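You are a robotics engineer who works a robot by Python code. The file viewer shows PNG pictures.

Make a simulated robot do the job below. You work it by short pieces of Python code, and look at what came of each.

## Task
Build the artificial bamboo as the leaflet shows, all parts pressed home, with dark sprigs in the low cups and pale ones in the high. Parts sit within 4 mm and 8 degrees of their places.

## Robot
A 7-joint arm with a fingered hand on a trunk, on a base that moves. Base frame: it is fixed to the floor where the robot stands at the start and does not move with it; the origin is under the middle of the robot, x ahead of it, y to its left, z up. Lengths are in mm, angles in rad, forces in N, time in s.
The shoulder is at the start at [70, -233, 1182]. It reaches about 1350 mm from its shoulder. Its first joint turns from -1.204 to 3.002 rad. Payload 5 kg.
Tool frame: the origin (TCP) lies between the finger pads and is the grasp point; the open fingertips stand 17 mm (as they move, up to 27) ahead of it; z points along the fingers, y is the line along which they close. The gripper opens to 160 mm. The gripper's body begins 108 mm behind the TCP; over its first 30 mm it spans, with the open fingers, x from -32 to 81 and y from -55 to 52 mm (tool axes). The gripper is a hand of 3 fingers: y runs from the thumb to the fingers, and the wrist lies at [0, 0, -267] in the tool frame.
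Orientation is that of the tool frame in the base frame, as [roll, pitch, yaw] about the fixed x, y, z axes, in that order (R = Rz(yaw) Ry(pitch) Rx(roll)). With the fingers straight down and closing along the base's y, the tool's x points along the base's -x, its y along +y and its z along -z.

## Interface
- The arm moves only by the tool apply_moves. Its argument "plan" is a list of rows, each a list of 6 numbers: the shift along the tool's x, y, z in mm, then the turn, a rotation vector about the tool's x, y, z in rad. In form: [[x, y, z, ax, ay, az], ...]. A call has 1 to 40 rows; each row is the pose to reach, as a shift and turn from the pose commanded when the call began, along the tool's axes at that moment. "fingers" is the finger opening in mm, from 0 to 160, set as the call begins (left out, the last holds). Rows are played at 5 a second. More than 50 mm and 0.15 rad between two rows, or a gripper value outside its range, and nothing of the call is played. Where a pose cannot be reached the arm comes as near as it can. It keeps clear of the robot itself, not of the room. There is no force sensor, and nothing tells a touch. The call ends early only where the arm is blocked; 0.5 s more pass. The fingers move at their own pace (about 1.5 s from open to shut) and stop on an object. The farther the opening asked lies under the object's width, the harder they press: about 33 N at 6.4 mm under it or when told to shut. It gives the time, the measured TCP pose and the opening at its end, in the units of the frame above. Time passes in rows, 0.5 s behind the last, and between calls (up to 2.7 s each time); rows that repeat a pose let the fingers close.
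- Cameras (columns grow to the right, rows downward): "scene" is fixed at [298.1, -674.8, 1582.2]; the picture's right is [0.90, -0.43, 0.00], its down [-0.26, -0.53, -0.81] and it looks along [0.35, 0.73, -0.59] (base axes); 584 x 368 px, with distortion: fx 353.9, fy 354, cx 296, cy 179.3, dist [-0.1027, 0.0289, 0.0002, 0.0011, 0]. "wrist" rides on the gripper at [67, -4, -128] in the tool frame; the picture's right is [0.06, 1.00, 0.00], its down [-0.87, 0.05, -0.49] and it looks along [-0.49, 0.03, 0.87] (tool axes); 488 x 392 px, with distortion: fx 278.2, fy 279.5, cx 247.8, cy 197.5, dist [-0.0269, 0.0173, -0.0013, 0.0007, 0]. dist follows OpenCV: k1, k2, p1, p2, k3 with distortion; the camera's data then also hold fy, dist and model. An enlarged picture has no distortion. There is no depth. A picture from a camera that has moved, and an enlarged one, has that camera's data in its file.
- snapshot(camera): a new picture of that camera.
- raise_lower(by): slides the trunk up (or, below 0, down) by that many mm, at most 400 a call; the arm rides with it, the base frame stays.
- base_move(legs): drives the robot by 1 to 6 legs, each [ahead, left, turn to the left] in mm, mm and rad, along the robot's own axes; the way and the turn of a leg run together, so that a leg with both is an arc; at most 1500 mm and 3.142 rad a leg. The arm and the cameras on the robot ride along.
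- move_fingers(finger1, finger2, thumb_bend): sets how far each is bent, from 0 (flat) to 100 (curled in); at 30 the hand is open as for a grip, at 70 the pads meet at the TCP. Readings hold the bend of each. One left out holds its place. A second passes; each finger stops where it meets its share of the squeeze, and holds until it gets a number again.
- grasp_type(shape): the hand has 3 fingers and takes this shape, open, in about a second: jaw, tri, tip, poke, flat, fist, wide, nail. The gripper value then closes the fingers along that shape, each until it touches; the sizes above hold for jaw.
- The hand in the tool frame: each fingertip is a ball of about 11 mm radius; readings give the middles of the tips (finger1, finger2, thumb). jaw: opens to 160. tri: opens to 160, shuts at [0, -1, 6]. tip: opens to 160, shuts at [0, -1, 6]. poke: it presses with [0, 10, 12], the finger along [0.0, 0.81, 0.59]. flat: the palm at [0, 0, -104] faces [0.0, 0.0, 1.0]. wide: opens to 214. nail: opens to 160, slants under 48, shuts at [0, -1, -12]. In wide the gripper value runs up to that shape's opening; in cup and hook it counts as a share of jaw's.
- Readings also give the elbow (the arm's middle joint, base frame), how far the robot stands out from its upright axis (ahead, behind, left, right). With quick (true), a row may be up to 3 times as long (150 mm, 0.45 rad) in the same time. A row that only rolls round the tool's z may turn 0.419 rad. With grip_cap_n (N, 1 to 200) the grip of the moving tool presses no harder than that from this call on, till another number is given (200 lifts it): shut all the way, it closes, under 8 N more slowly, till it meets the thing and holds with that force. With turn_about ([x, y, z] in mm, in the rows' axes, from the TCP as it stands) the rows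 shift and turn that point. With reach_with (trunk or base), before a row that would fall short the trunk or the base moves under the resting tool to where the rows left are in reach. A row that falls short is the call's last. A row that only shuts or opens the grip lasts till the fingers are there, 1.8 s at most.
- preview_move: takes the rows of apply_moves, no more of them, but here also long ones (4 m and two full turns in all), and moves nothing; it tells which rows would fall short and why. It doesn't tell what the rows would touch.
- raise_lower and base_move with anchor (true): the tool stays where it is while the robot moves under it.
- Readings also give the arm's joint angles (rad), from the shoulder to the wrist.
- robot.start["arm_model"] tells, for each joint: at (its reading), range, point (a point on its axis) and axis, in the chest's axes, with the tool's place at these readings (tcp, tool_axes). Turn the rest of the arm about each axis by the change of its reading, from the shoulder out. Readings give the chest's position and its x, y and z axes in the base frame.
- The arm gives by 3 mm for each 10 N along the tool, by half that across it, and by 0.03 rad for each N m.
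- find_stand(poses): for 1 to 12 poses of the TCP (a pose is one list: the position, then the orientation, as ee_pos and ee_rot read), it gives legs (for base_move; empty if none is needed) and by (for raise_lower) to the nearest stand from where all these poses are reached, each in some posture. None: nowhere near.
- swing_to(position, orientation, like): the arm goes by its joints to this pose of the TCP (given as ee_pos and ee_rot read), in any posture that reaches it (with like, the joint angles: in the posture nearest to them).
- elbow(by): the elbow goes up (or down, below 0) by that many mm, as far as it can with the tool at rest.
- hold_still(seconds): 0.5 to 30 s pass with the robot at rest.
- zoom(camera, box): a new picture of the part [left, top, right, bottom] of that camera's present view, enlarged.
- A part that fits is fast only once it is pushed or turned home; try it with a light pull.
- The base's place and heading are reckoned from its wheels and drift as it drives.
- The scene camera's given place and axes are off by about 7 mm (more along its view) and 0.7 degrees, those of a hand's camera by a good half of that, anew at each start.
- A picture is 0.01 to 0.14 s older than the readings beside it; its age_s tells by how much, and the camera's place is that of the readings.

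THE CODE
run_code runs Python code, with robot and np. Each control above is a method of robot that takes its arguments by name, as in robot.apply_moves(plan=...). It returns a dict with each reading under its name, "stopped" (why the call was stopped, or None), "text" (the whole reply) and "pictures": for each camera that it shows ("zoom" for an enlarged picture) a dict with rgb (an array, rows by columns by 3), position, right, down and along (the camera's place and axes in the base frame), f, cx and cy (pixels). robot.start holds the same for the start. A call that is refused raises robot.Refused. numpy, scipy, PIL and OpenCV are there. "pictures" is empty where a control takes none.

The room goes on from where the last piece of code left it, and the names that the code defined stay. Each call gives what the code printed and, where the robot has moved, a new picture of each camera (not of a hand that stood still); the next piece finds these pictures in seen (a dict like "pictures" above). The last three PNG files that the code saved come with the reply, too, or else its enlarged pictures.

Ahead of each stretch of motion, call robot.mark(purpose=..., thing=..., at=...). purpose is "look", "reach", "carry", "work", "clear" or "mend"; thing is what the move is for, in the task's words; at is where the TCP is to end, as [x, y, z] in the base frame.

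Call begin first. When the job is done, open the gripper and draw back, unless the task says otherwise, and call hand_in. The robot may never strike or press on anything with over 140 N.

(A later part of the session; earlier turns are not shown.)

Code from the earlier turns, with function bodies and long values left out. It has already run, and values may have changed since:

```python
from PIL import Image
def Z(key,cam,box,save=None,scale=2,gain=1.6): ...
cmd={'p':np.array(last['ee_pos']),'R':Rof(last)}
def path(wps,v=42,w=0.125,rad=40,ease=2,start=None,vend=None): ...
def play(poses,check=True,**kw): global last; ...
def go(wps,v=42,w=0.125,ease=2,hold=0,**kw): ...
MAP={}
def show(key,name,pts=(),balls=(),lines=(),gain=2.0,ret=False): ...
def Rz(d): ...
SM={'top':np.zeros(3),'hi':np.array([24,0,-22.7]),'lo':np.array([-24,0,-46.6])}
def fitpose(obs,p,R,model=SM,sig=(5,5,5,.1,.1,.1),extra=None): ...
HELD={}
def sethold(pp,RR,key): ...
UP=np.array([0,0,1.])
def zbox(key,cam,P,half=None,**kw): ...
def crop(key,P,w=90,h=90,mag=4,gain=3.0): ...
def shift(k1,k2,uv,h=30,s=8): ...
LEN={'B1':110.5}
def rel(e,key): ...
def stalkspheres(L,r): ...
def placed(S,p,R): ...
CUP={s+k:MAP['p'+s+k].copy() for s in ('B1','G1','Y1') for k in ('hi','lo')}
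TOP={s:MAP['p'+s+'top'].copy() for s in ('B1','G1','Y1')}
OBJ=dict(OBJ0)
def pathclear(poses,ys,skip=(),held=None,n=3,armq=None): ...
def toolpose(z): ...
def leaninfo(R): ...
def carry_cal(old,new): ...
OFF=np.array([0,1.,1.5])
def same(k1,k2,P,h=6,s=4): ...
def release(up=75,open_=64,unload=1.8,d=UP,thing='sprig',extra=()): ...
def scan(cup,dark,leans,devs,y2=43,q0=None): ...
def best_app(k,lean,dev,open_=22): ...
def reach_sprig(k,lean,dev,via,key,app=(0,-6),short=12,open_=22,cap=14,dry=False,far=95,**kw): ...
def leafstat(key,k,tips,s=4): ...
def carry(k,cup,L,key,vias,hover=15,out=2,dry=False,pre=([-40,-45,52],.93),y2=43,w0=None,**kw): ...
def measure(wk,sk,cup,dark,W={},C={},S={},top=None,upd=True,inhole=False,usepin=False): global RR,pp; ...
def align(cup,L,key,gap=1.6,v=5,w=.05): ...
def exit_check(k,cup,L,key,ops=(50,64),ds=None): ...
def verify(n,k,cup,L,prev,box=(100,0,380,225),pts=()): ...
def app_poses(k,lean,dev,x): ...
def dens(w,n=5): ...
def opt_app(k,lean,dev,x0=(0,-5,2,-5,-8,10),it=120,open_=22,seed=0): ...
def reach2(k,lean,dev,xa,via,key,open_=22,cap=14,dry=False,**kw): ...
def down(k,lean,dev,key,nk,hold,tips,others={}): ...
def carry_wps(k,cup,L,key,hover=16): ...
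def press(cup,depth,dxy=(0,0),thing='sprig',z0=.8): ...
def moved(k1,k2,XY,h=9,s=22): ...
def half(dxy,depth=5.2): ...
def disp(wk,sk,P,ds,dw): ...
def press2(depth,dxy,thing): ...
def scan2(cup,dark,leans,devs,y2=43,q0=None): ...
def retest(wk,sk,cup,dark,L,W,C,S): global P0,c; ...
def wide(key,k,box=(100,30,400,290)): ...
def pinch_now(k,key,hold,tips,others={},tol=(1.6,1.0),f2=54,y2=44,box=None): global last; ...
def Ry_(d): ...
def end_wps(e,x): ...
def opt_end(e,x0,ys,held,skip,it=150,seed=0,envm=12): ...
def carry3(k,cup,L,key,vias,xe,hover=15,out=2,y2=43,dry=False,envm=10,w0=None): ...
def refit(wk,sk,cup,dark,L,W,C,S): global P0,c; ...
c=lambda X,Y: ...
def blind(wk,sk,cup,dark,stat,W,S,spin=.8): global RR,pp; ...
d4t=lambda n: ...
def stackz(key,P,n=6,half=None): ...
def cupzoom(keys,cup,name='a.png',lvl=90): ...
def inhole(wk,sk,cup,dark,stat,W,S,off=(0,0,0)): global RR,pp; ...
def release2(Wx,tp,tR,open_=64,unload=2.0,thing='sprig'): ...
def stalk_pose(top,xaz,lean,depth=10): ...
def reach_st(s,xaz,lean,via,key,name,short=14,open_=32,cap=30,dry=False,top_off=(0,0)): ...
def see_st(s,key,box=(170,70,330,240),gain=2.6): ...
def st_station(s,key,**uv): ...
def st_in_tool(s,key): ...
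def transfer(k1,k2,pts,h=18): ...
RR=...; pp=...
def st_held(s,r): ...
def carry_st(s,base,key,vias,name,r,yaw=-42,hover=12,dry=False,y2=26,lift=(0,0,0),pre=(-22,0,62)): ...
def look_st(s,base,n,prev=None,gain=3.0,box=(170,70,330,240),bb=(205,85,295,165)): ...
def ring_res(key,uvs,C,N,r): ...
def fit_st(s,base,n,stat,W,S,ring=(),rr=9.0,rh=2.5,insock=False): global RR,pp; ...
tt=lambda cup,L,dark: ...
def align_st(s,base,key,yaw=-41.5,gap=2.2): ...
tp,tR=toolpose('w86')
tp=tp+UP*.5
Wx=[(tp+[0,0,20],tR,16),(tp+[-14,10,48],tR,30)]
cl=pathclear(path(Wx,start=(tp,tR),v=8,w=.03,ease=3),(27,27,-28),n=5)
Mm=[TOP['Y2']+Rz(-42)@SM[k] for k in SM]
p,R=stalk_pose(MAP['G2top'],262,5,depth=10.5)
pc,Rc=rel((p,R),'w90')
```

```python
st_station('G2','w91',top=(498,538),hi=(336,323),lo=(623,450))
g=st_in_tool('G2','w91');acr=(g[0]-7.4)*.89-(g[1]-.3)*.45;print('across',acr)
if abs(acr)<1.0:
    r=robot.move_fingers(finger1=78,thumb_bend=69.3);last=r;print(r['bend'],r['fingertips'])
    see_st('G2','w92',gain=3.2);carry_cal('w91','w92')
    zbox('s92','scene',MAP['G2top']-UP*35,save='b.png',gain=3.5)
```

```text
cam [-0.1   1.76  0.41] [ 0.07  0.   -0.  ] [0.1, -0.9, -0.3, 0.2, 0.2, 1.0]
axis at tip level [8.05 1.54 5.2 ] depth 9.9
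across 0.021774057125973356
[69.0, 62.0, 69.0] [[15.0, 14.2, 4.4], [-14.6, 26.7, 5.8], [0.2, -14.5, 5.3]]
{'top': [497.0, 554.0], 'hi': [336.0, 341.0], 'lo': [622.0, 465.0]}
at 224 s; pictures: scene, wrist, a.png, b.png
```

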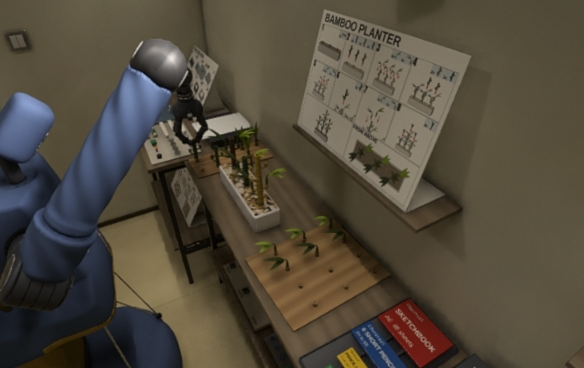

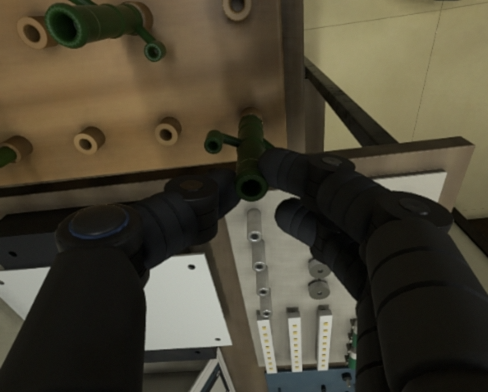

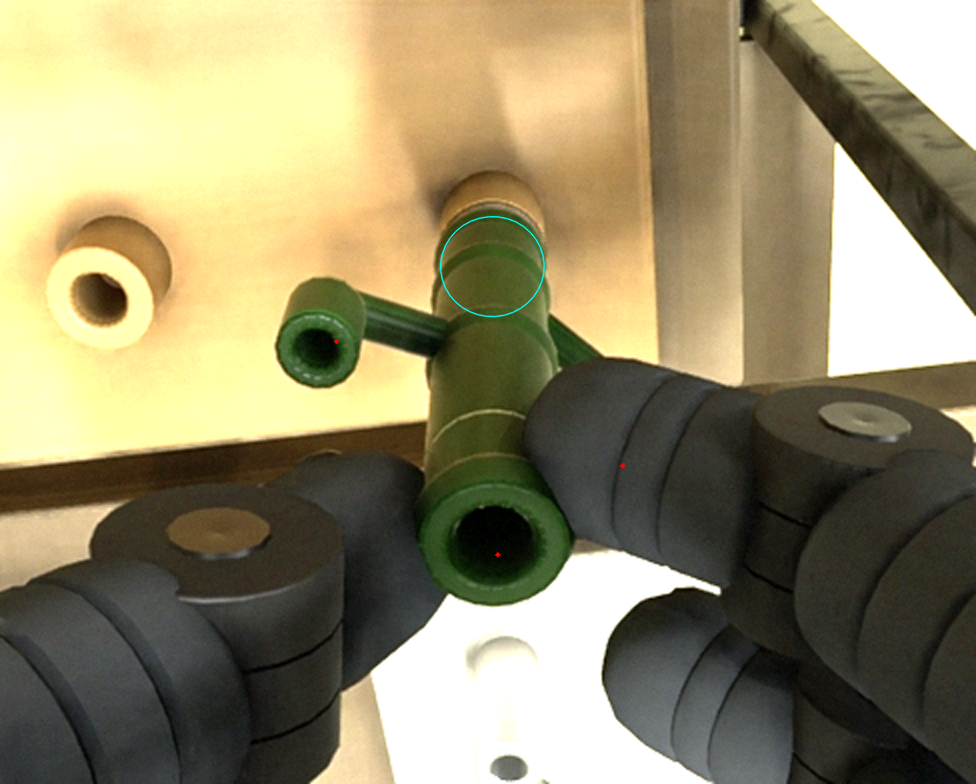

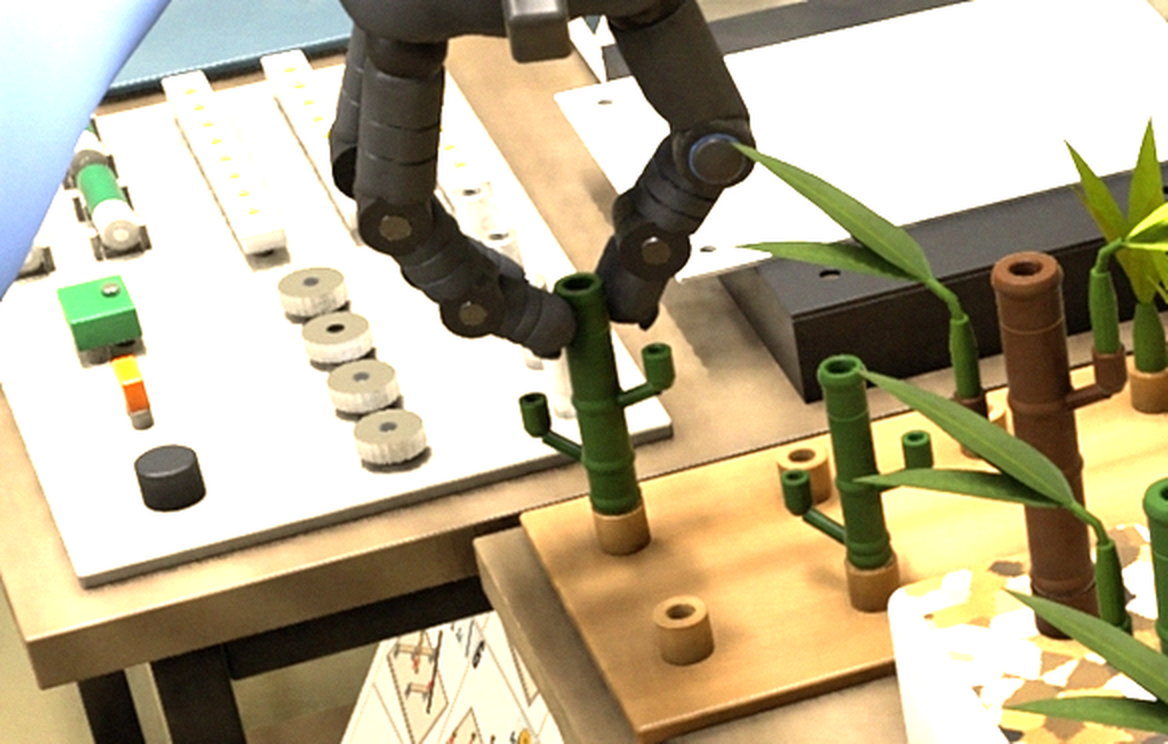

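```python
def fit_holder(s,n,W,S,tr):
    global pp,RR
    transfer('w%d'%(n-1),'w%d'%n,tr)
    b=MAP[s+'top']-UP*(LEN[s]+4)
    pp,RR=fitpose([('w%d'%n,k,u) for k,u in W.items()]+[('s%d'%n,k,u,1.2) for k,u in S.items()],MAP[s+'top'],Rz(-34),sig=(5,5,5,.1,.1,.3),extra=lambda p,R:(p-R[:,2]*(LEN[s]+4)-b)/np.array([.6,.6,.8]))
    sethold(pp,RR,'w%d'%n);print(HELD['p'],HELD['R'][:,2])
fit_holder('G2',92,dict(top=(495,544),hi=(319,349)),dict(top=(578,284),hi=(656,350),lo=(533,400)),[np.array([524.1,595.9,805]),MAP['G2top']-UP*(LEN['G2']+14)+[-1,-9,0]])
if carry_st('G2','G1','w92',[((445,545,1040),.1),((470,420,1140),.6)],'medium green stalk',7.9,yaw=-42.2,lift=(0,0,0),pre=(-20,18,56)):
    look_st('G2','G1',93,gain=3.6)
```

```text
2
cam [-0.13  1.87  0.64] [ 0.03  0.01 -0.01] [-0.1, -0.1, 0.1, 0.2]
fit [458.55 594.01 891.17] tilt [0.13 0.72] yaw -35.2 sd [0.14 0.29 0.33] [0.36 0.3  0.56] res [-0.7 -0.2 -0.1  0.2 -1.3  0.9 -0.7 -0.1  0.1 -0.4 -0.1 -0.3  0.1]
[ 6.1   1.13 -4.29] [-0.1 -0.  -1. ]
19 [(6.8, 'held', 'G1'), (15.2, 'held', 'table'), (20.3, 'held', 'p5'), (30.2, 'held', 'd6'), (34.6, 'held', 'd5'), (39.3, 'held', 'next table'), (51.9, 'f2', 'next table'), (54.8, 'held', 'p6')] [ 567.51  274.83 1071.02] (6, 252)
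t 228.1 n 19 ee [564.4, 273.9, 1071.2] err [-2.6  1.2  1.7] [ 0.07 -0.45  0.05] gap 16.8 tips [[15.0, 15.1, 3.9], [-14.6, 26.7, 5.8], [0.2, -12.9, 4.7]] q [ 2.66  0.29 -2.11  1.69 -1.16  1.    0.06] stop None
pred peg-top [-0.41 -2.9  12.54] [ 0.11 -0.07]
w93 {'top': [494.0, 544.0], 'hi': [319.0, 349.0], 'lo': [634.0, 437.0], 'peg': [490.0, 230.0], 'base': [490.0, 253.0]} sock [490. 221.]
w93b {'top': [501.0, 1007.0], 'hi': [128.0, 593.0], 'lo': [798.0, 781.0], 'peg': [492.0, 339.0], 'base': [493.0, 390.0]} sock [493. 321.]
s93 {'top': [572.0, 162.0], 'hi': [666.0, 254.0], 'lo': [503.0, 308.0], 'peg': [603.0, 486.0], 'base': [599.0, 451.0]} sock [604. 520.]
at 228 s; pictures: scene, wrist, a.png, b.png, c.png
```

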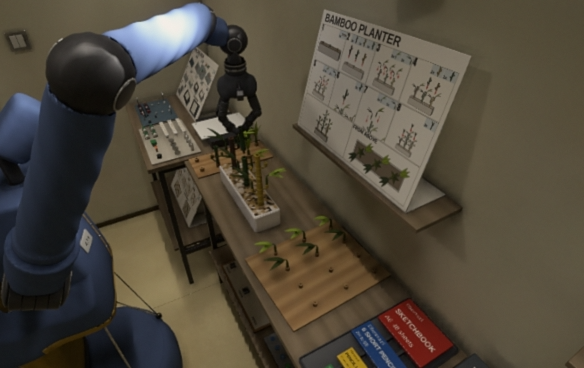

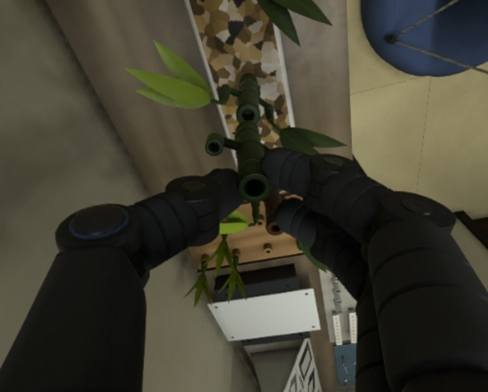

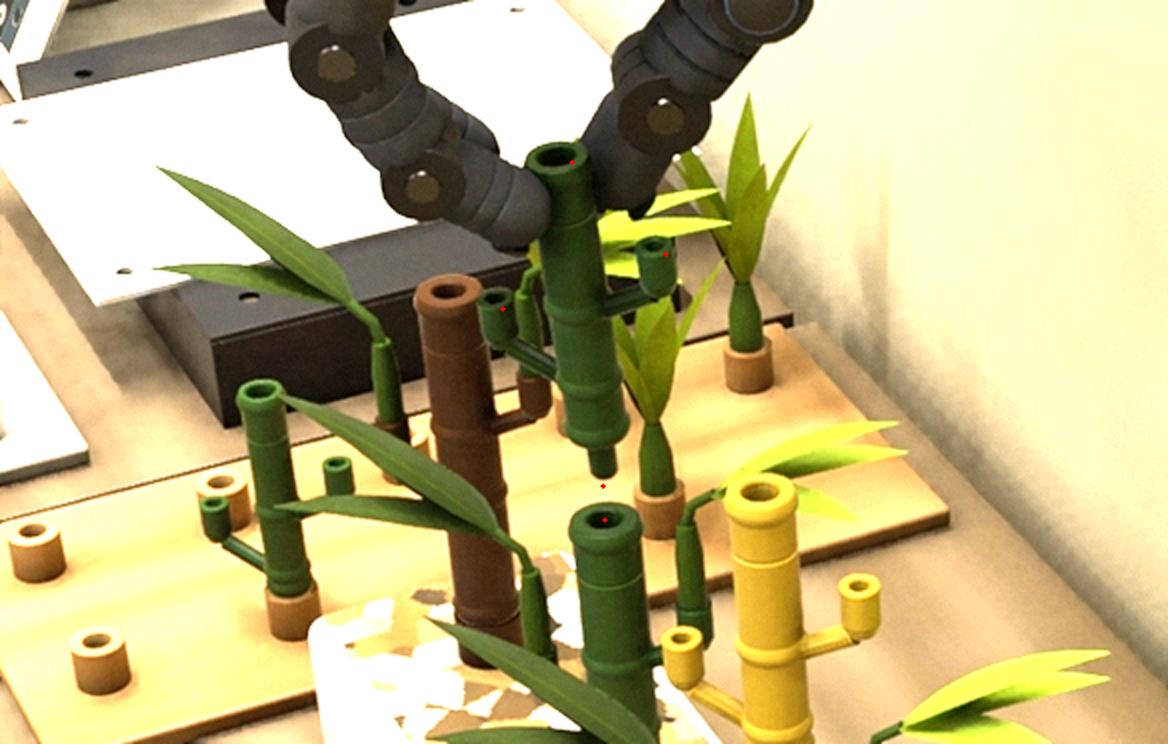

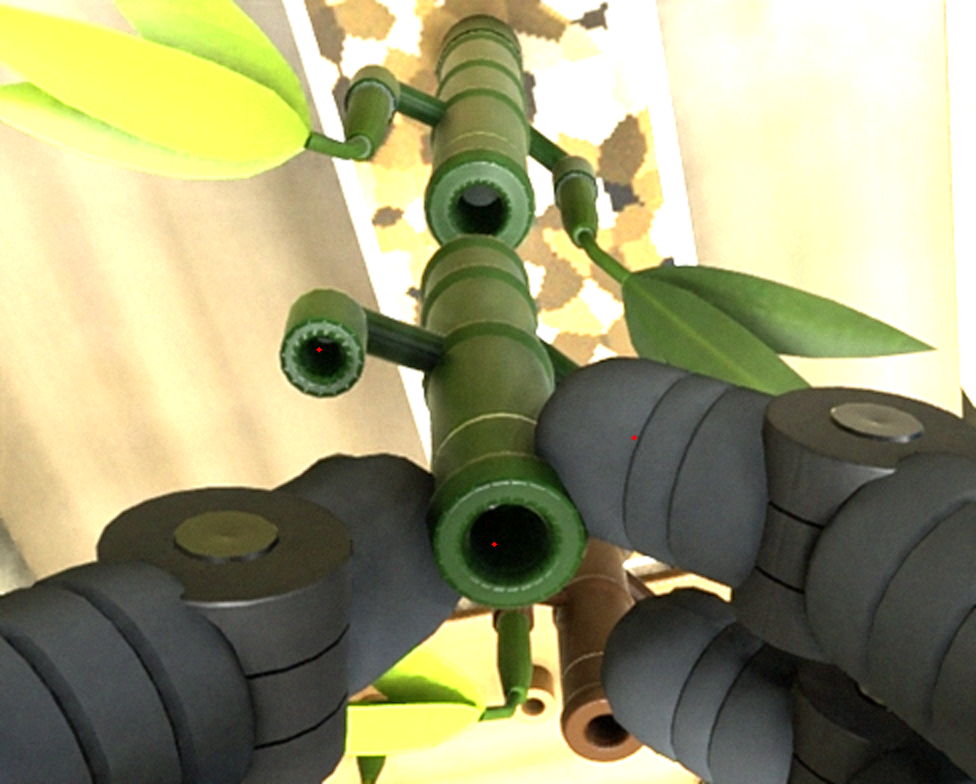

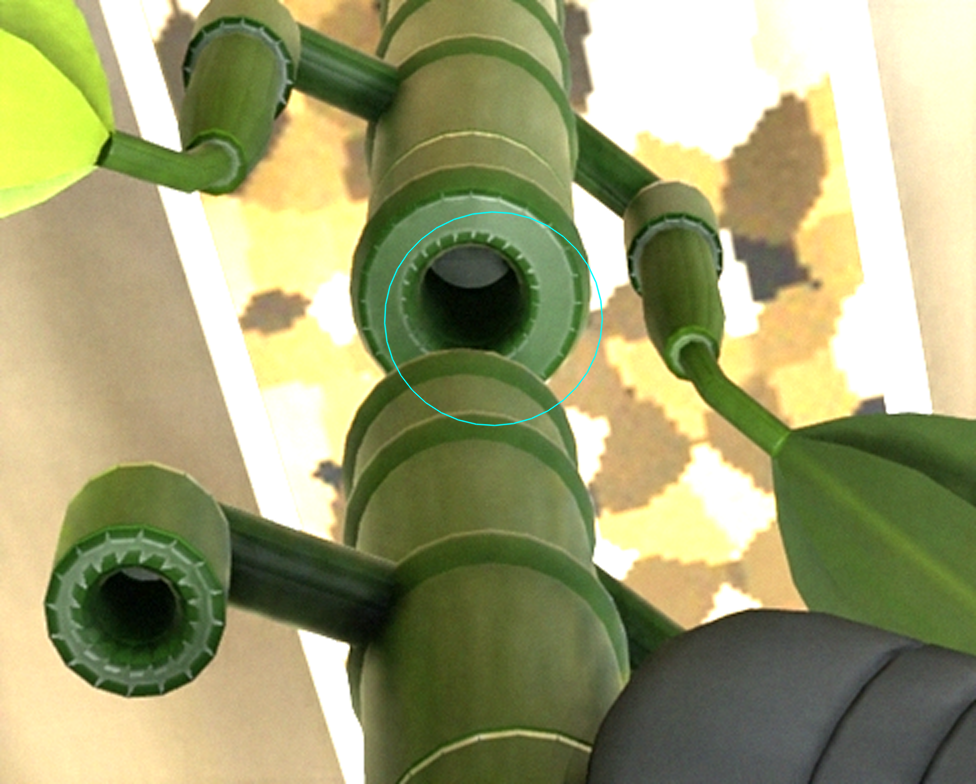

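```python
fit_st('G2','G1',93,[('w93b',TOP['G1'],(470,298),2),('w93b',tt('G1hi',0,0),(215,166),5),('w93b',tt('G1lo',0,0),(694,354),5)],dict(top=(510,544),hi=(322,356)),dict(top=(557,156),hi=(655,247),lo=(496,298),peg=(603,472)),ring=[(460,350),(392,372),(532,372),(352,425),(570,425)],rr=8.75)
```

```text
cam [-1.39  1.78  0.54] [ 0.05  0.02 -0.01] [0.7, 0.4, -0.3, -1.0, -1.2, 0.3]
fit [ 561.52  267.91 1076.05] tilt [-3.09 -2.6 ] yaw -43.1 sd [0.13 0.23 0.21] [0.16 0.13 0.43] res [-1.2  0.1  1.7  1.   0.8  2.  -0.6 -0.3  0.7  0.7  0.2 -3.1 -1.2 -0.5 -0.8  0.3 -0.4]
peg-sock [ 2.04  3.47 13.62] base-sock [ 1.45  2.97 24.59] top [-3.19 -0.94]
at 228 s; pictures: none, as the robot has not moved
```

```python
align_st('G2','G1','w93',yaw=-42.2,gap=2.0)
look_st('G2','G1',94,prev='w93',gain=3.6)
```

```text
move [  2.89   0.81 -11.86] [-2.63  3.07  0.85]
t 229.9 n 4 ee [567.9, 274.6, 1058.8] err [-1.9  1.1  1.1] [ 0.09 -0.4  -0.21] gap 16.8 tips [[15.0, 15.1, 3.9], [-14.6, 26.7, 5.8], [0.2, -12.9, 4.7]] q [ 2.65  0.24 -2.15  1.65 -1.19  1.05  0.  ] stop None
pred peg-top [-0.75  1.13  1.17] [-0.01 -0.05]
w94 {'top': [508.0, 544.0], 'hi': [325.0, 357.0], 'lo': [627.0, 454.0], 'peg': [473.0, 259.0], 'base': [475.0, 281.0]} sock [467. 252.]
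w94b {'top': [531.0, 1008.0], 'hi': [140.0, 611.0], 'lo': [783.0, 816.0], 'peg': [455.0, 402.0], 'base': [461.0, 447.0]} sock [443. 386.]
s94 {'top': [569.0, 195.0], 'hi': [662.0, 286.0], 'lo': [501.0, 339.0], 'peg': [600.0, 515.0], 'base': [597.0, 480.0]} sock [604. 520.]
at 230 s; pictures: scene, wrist, a.png, b.png, c.png
```

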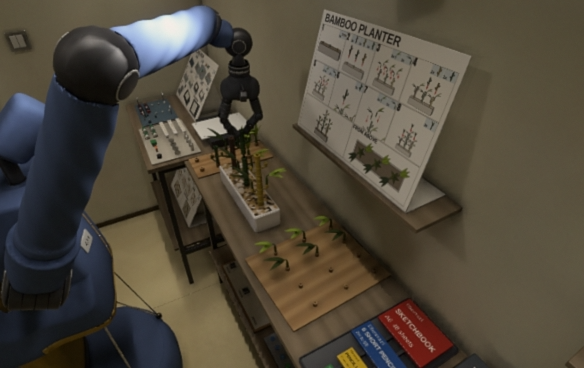

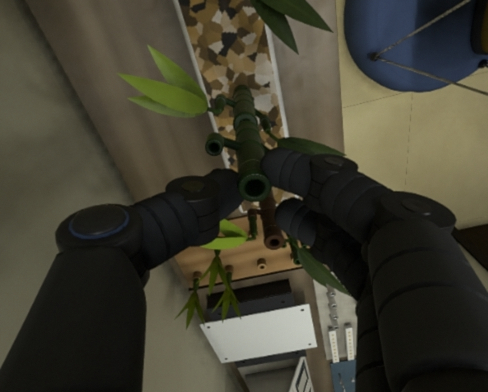

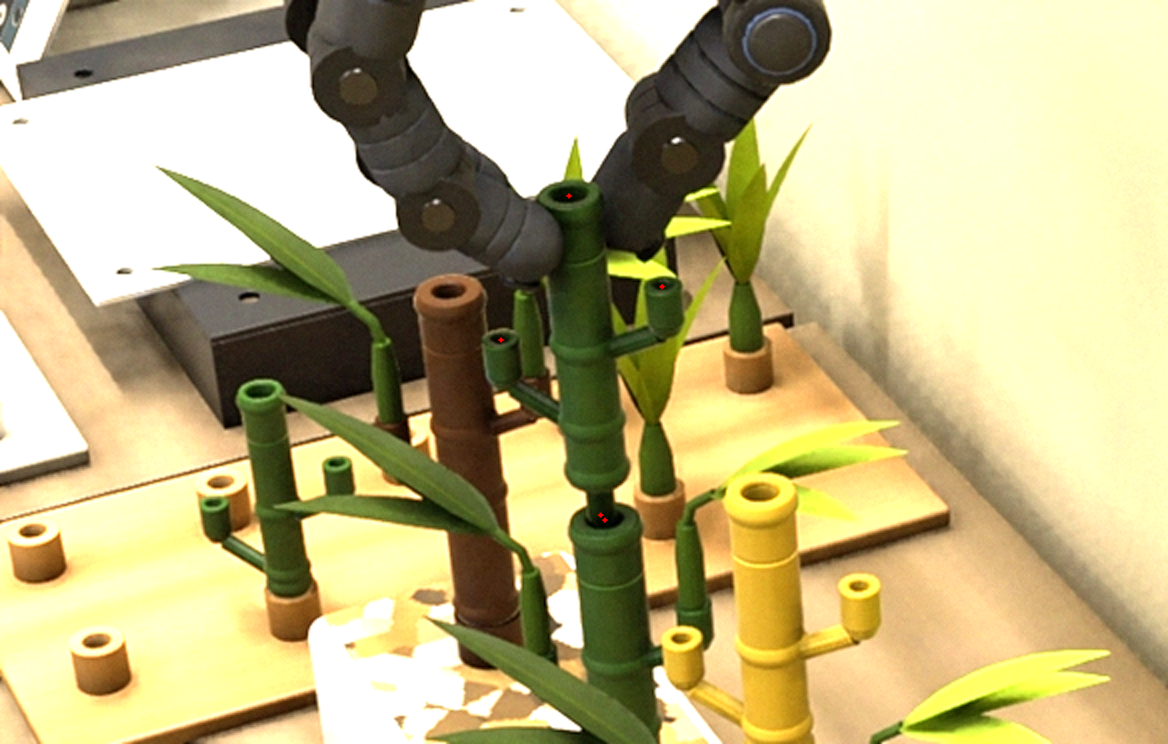

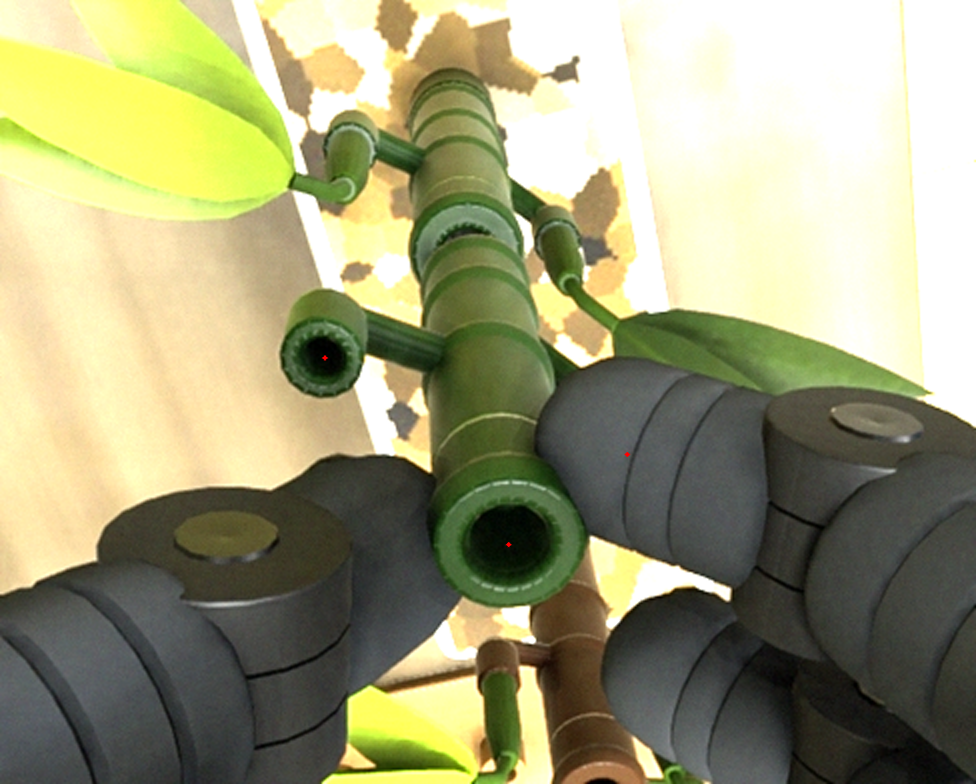

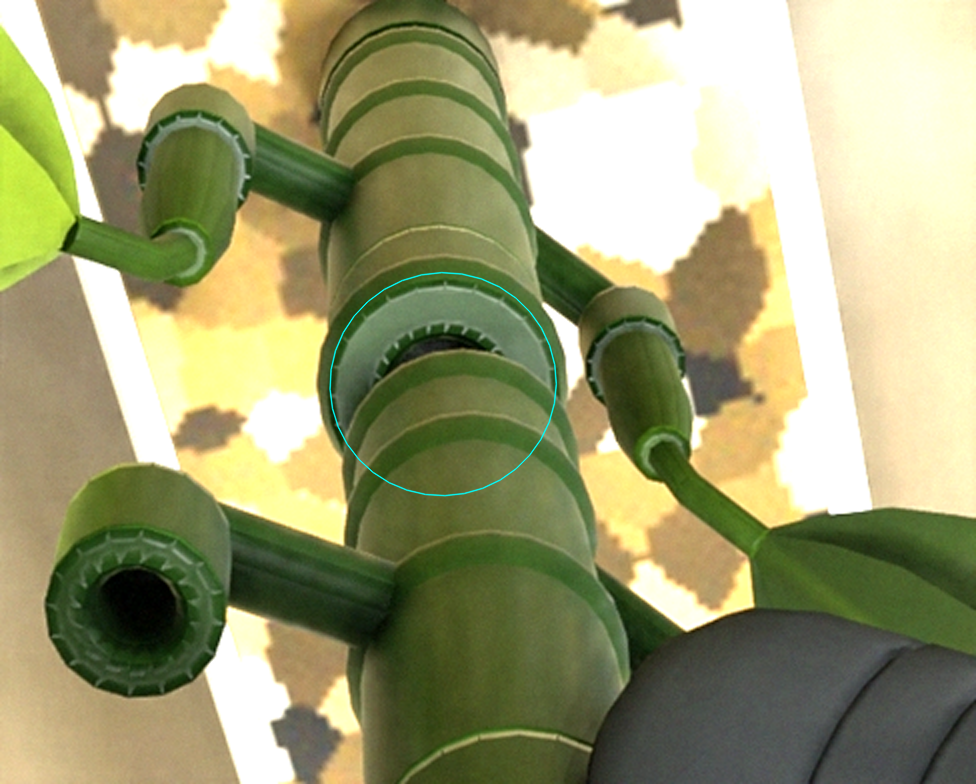

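```python
RING=[(460,351),(392,373),(532,373),(353,425),(570,425)]
fit_st('G2','G1',94,[('w94b',TOP['G1'],(442.5,392),2),('w94b',tt('G1hi',0,0),(180,256),5),('w94b',tt('G1lo',0,0),(662,454),5)],dict(top=(510,544),hi=(322,356)),dict(top=(569,195),hi=(662,287),lo=(501,339)),ring=RING,rr=8.6)
im=crop('s94',TOP['G1']+UP*6,w=50,h=60,mag=14,gain=1).astype(float);Image.fromarray((255*np.clip(im/70,0,1)**.6).astype(np.uint8)).save('a.png')
```

```text
cam [-1.41  1.22  0.69] [ 0.04  0.03 -0.01] [0.6, 0.5, -0.4, -1.2, -0.9, 0.4]
fit [ 563.82  268.98 1064.34] tilt [-0.14 -0.28] yaw -42.4 sd [0.13 0.23 0.24] [0.19 0.16 0.45] res [-0.9 -0.6  1.5  0.4  0.1  0.3  0.3 -1.   0.2  0.  -0.5  0.   0.   0.4  0.5]
peg-sock [-0.65  0.59  1.66] base-sock [-0.68  0.54 12.66] top [-0.89  0.13]
at 230 s; pictures: a.png
```

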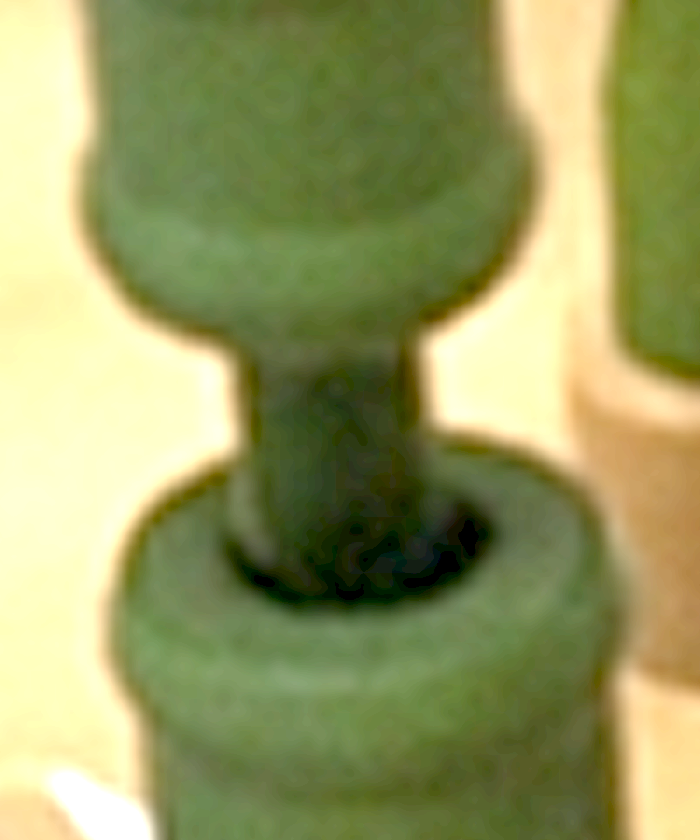

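```python
p0=cmd['p'].copy();R0=cmd['R'];d=np.array([.8,-.45,0])
play([(p0+d-UP*z,R0) for z in (.4,2.4,5.2,8.0)])
look_st('G2','G1',95,prev='w94',gain=3.6)
print(shift('s94','s95',(569,195),10,18),shift('s94','s95',(597,460),10,18),shift('s94','s95',(610,585),10,4))
```

```text
t 231.0 n 4 ee [570.1, 274.4, 1051.3] err [-0.5  1.3  1.6] [ 0.09 -0.4  -0.21] gap 16.8 tips [[15.0, 15.1, 3.9], [-14.6, 26.7, 5.8], [0.2, -12.9, 4.7]] q [ 2.64  0.24 -2.14  1.66 -1.19  1.04  0.01] stop None
pred peg-top [ 1.34  1.71 -5.67] [-0.07 -0.25]
w95 {'top': [509.0, 543.0], 'hi': [324.0, 357.0], 'lo': [627.0, 454.0], 'peg': [472.0, 261.0], 'base': [475.0, 282.0]} sock [479. 260.]
w95b {'top': [532.0, 1006.0], 'hi': [139.0, 609.0], 'lo': [784.0, 817.0], 'peg': [454.0, 405.0], 'base': [460.0, 450.0]} sock [469. 404.]
s95 {'top': [578.0, 217.0], 'hi': [671.0, 307.0], 'lo': [510.0, 359.0], 'peg': [609.0, 533.0], 'base': [605.0, 499.0]} sock [604. 520.]
(array([-3.82,  7.8 ]), 0.81) (array([ 5.39, 24.78]), 0.91) (array([-0.16, -0.1 ]), 0.94)
at 231 s; pictures: scene, wrist, a.png, b.png, c.png
```

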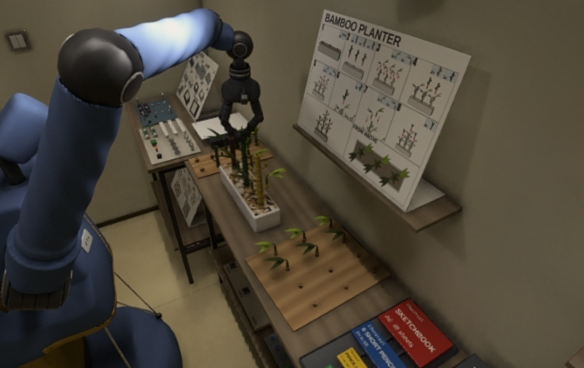

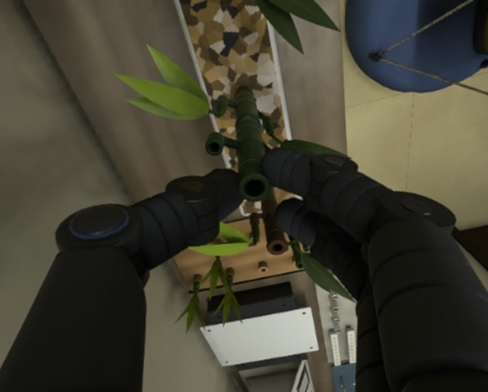

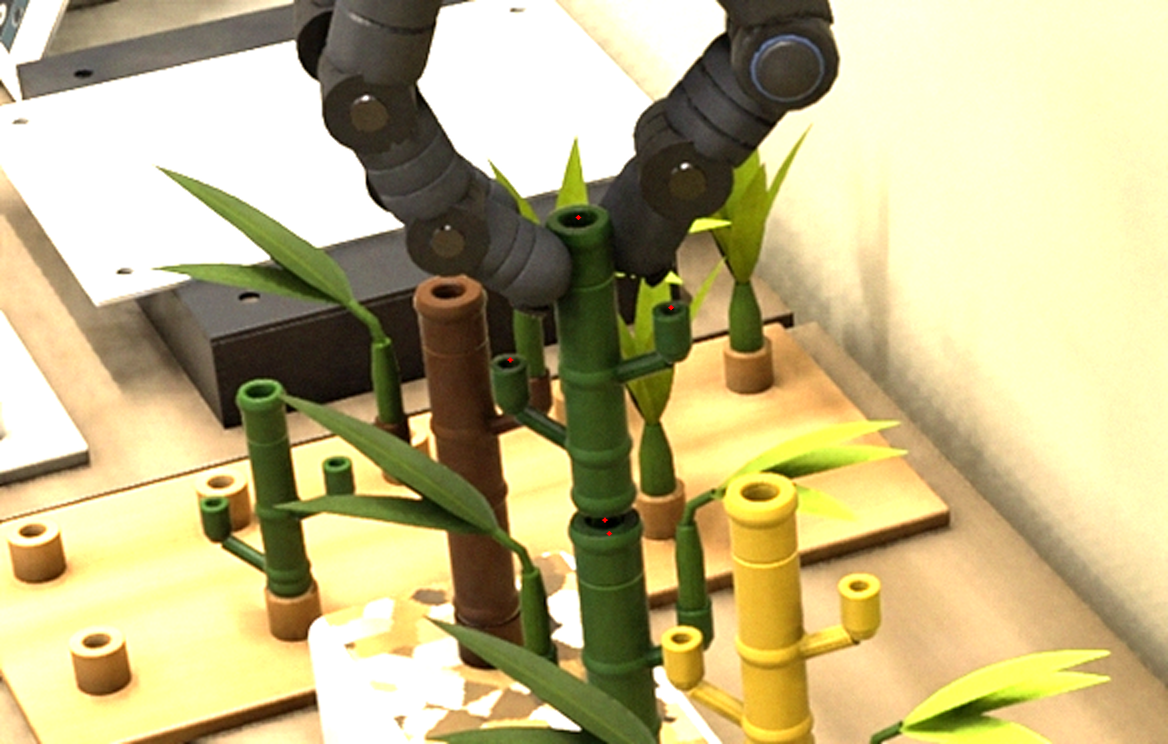

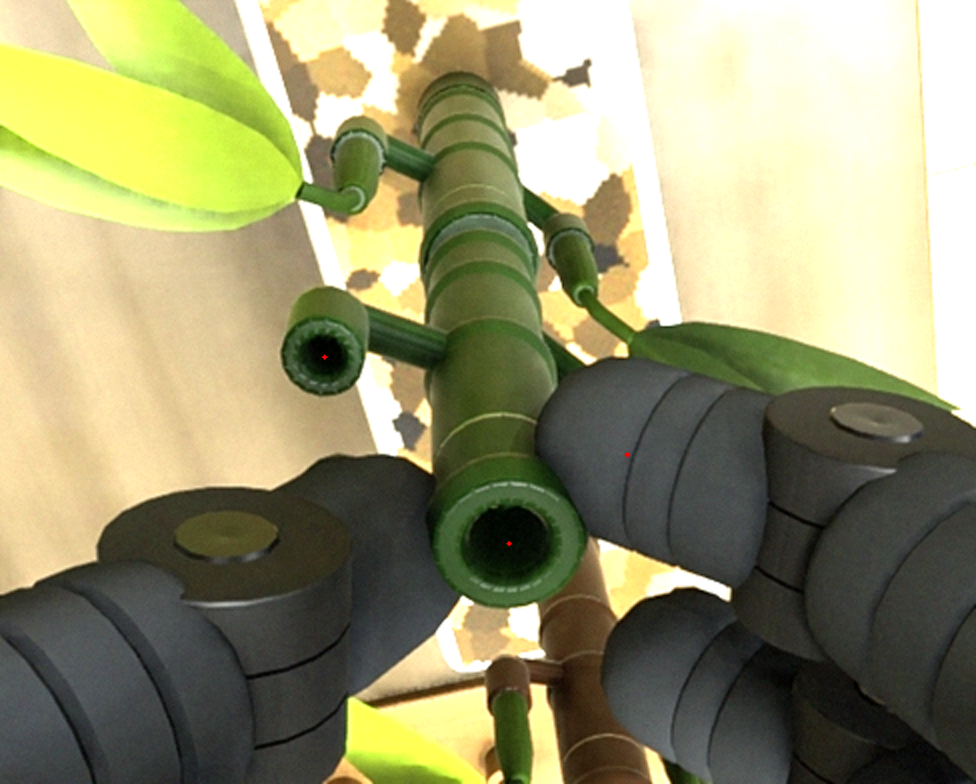

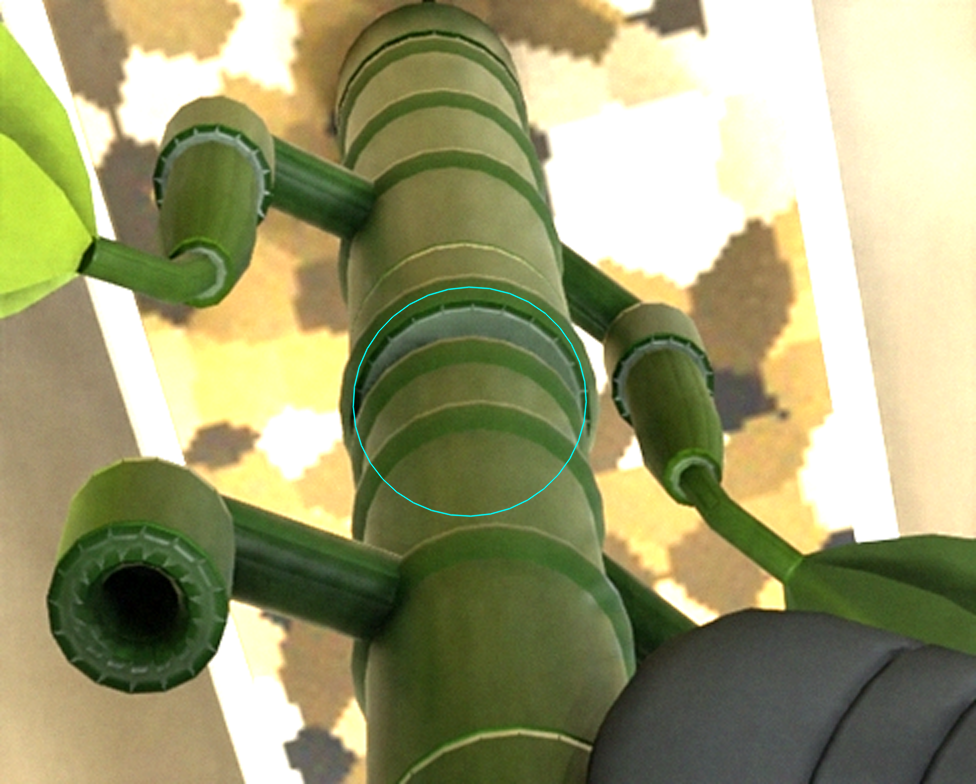

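```python
fit_st('G2','G1',95,[('w95b',TOP['G1'],(469.5,417),2),('w95b',tt('G1hi',0,0),(198,275),5),('w95b',tt('G1lo',0,0),(694,479),5)],dict(top=(510,544),hi=(323,355)),dict(top=(578,218),hi=(671,309),lo=(509,361)),ring=[(472,338),(403,361),(545,361),(363,413),(582,413)],rr=8.6,insock=True)
```

```text
cam [-1.52  0.43  0.01] [ 0.01  0.02 -0.01] [0.6, 0.3, -0.1, -0.9, -1.3, 0.3]
fit [ 565.72  268.68 1057.51] tilt [0.54 0.09] yaw -41.9 sd [0.13 0.23 0.24] [0.18 0.15 0.45] res [-0.2 -0.2  0.9  0.1  0.8 -0.1  0.2 -0.5 -0.2  0.4 -0.1  0.1  0.3  0.6  0.5  0.2 -0.6]
peg-sock [ 0.08 -0.33 -5.16] base-sock [ 0.19 -0.31  5.84] top [ 1.01 -0.18]
at 231 s; pictures: none, as the robot has not moved
```

```python
p0=cmd['p'].copy();R0=cmd['R'];print(leaninfo(R0))
robot.mark(purpose='work',thing='medium green stalk',at=list(p0+OFF-UP*6.5))
play([(p0+np.array(d_),R0) for d_ in ([-.9,.15,-2.6],[-1.0,.2,-5.6],[-1.0,.25,-8.8],[-1.05,.3,-11.8])])
look_st('G2','G1',96,prev='w95',gain=3.6)
print(shift('s95','s96',(671,325),8,16),shift('s95','s96',(600,370),10,16),shift('s95','s96',(610,585),10,4),shift('s95','s96',(692,560),8,4),'finger',shift('s95','s96',(447,240),10,20))
```

```text
(3, 301)
t 232.3 n 4 ee [567.1, 275.2, 1044.1] err [-2.5  1.8  6.2] [ 0.09 -0.4  -0.21] gap 18.7 tips [[15.3, 9.5, 2.5], [-14.6, 26.7, 5.8], [-0.3, -19.3, 6.5]] q [ 2.63  0.25 -2.13  1.68 -1.18  1.02  0.03] stop None
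pred peg-top [ -5.34   0.19 -13.36] [0.51 0.  ]
w96 {'top': [510.0, 544.0], 'hi': [324.0, 355.0], 'lo': [633.0, 451.0], 'peg': [478.0, 255.0], 'base': [480.0, 277.0]} sock [449. 286.]
w96b {'top': [570.0, 1008.0], 'hi': [172.0, 606.0], 'lo': [823.0, 811.0], 'peg': [489.0, 393.0], 'base': [495.0, 439.0]} sock [428. 460.]
s96 {'top': [561.0, 250.0], 'hi': [653.0, 340.0], 'lo': [492.0, 392.0], 'peg': [590.0, 565.0], 'base': [587.0, 531.0]} sock [604. 520.]
(array([ 8.68, 16.15]), 0.92) (array([ 8.25, 15.57]), 0.94) (array([ 6.71, -2.67]), 0.88) (array([ 6.45, -3.76]), 0.99) finger (array([ 4.85, 27.75]), 0.77)
at 232 s; pictures: scene, wrist, a.png, b.png, c.png
```

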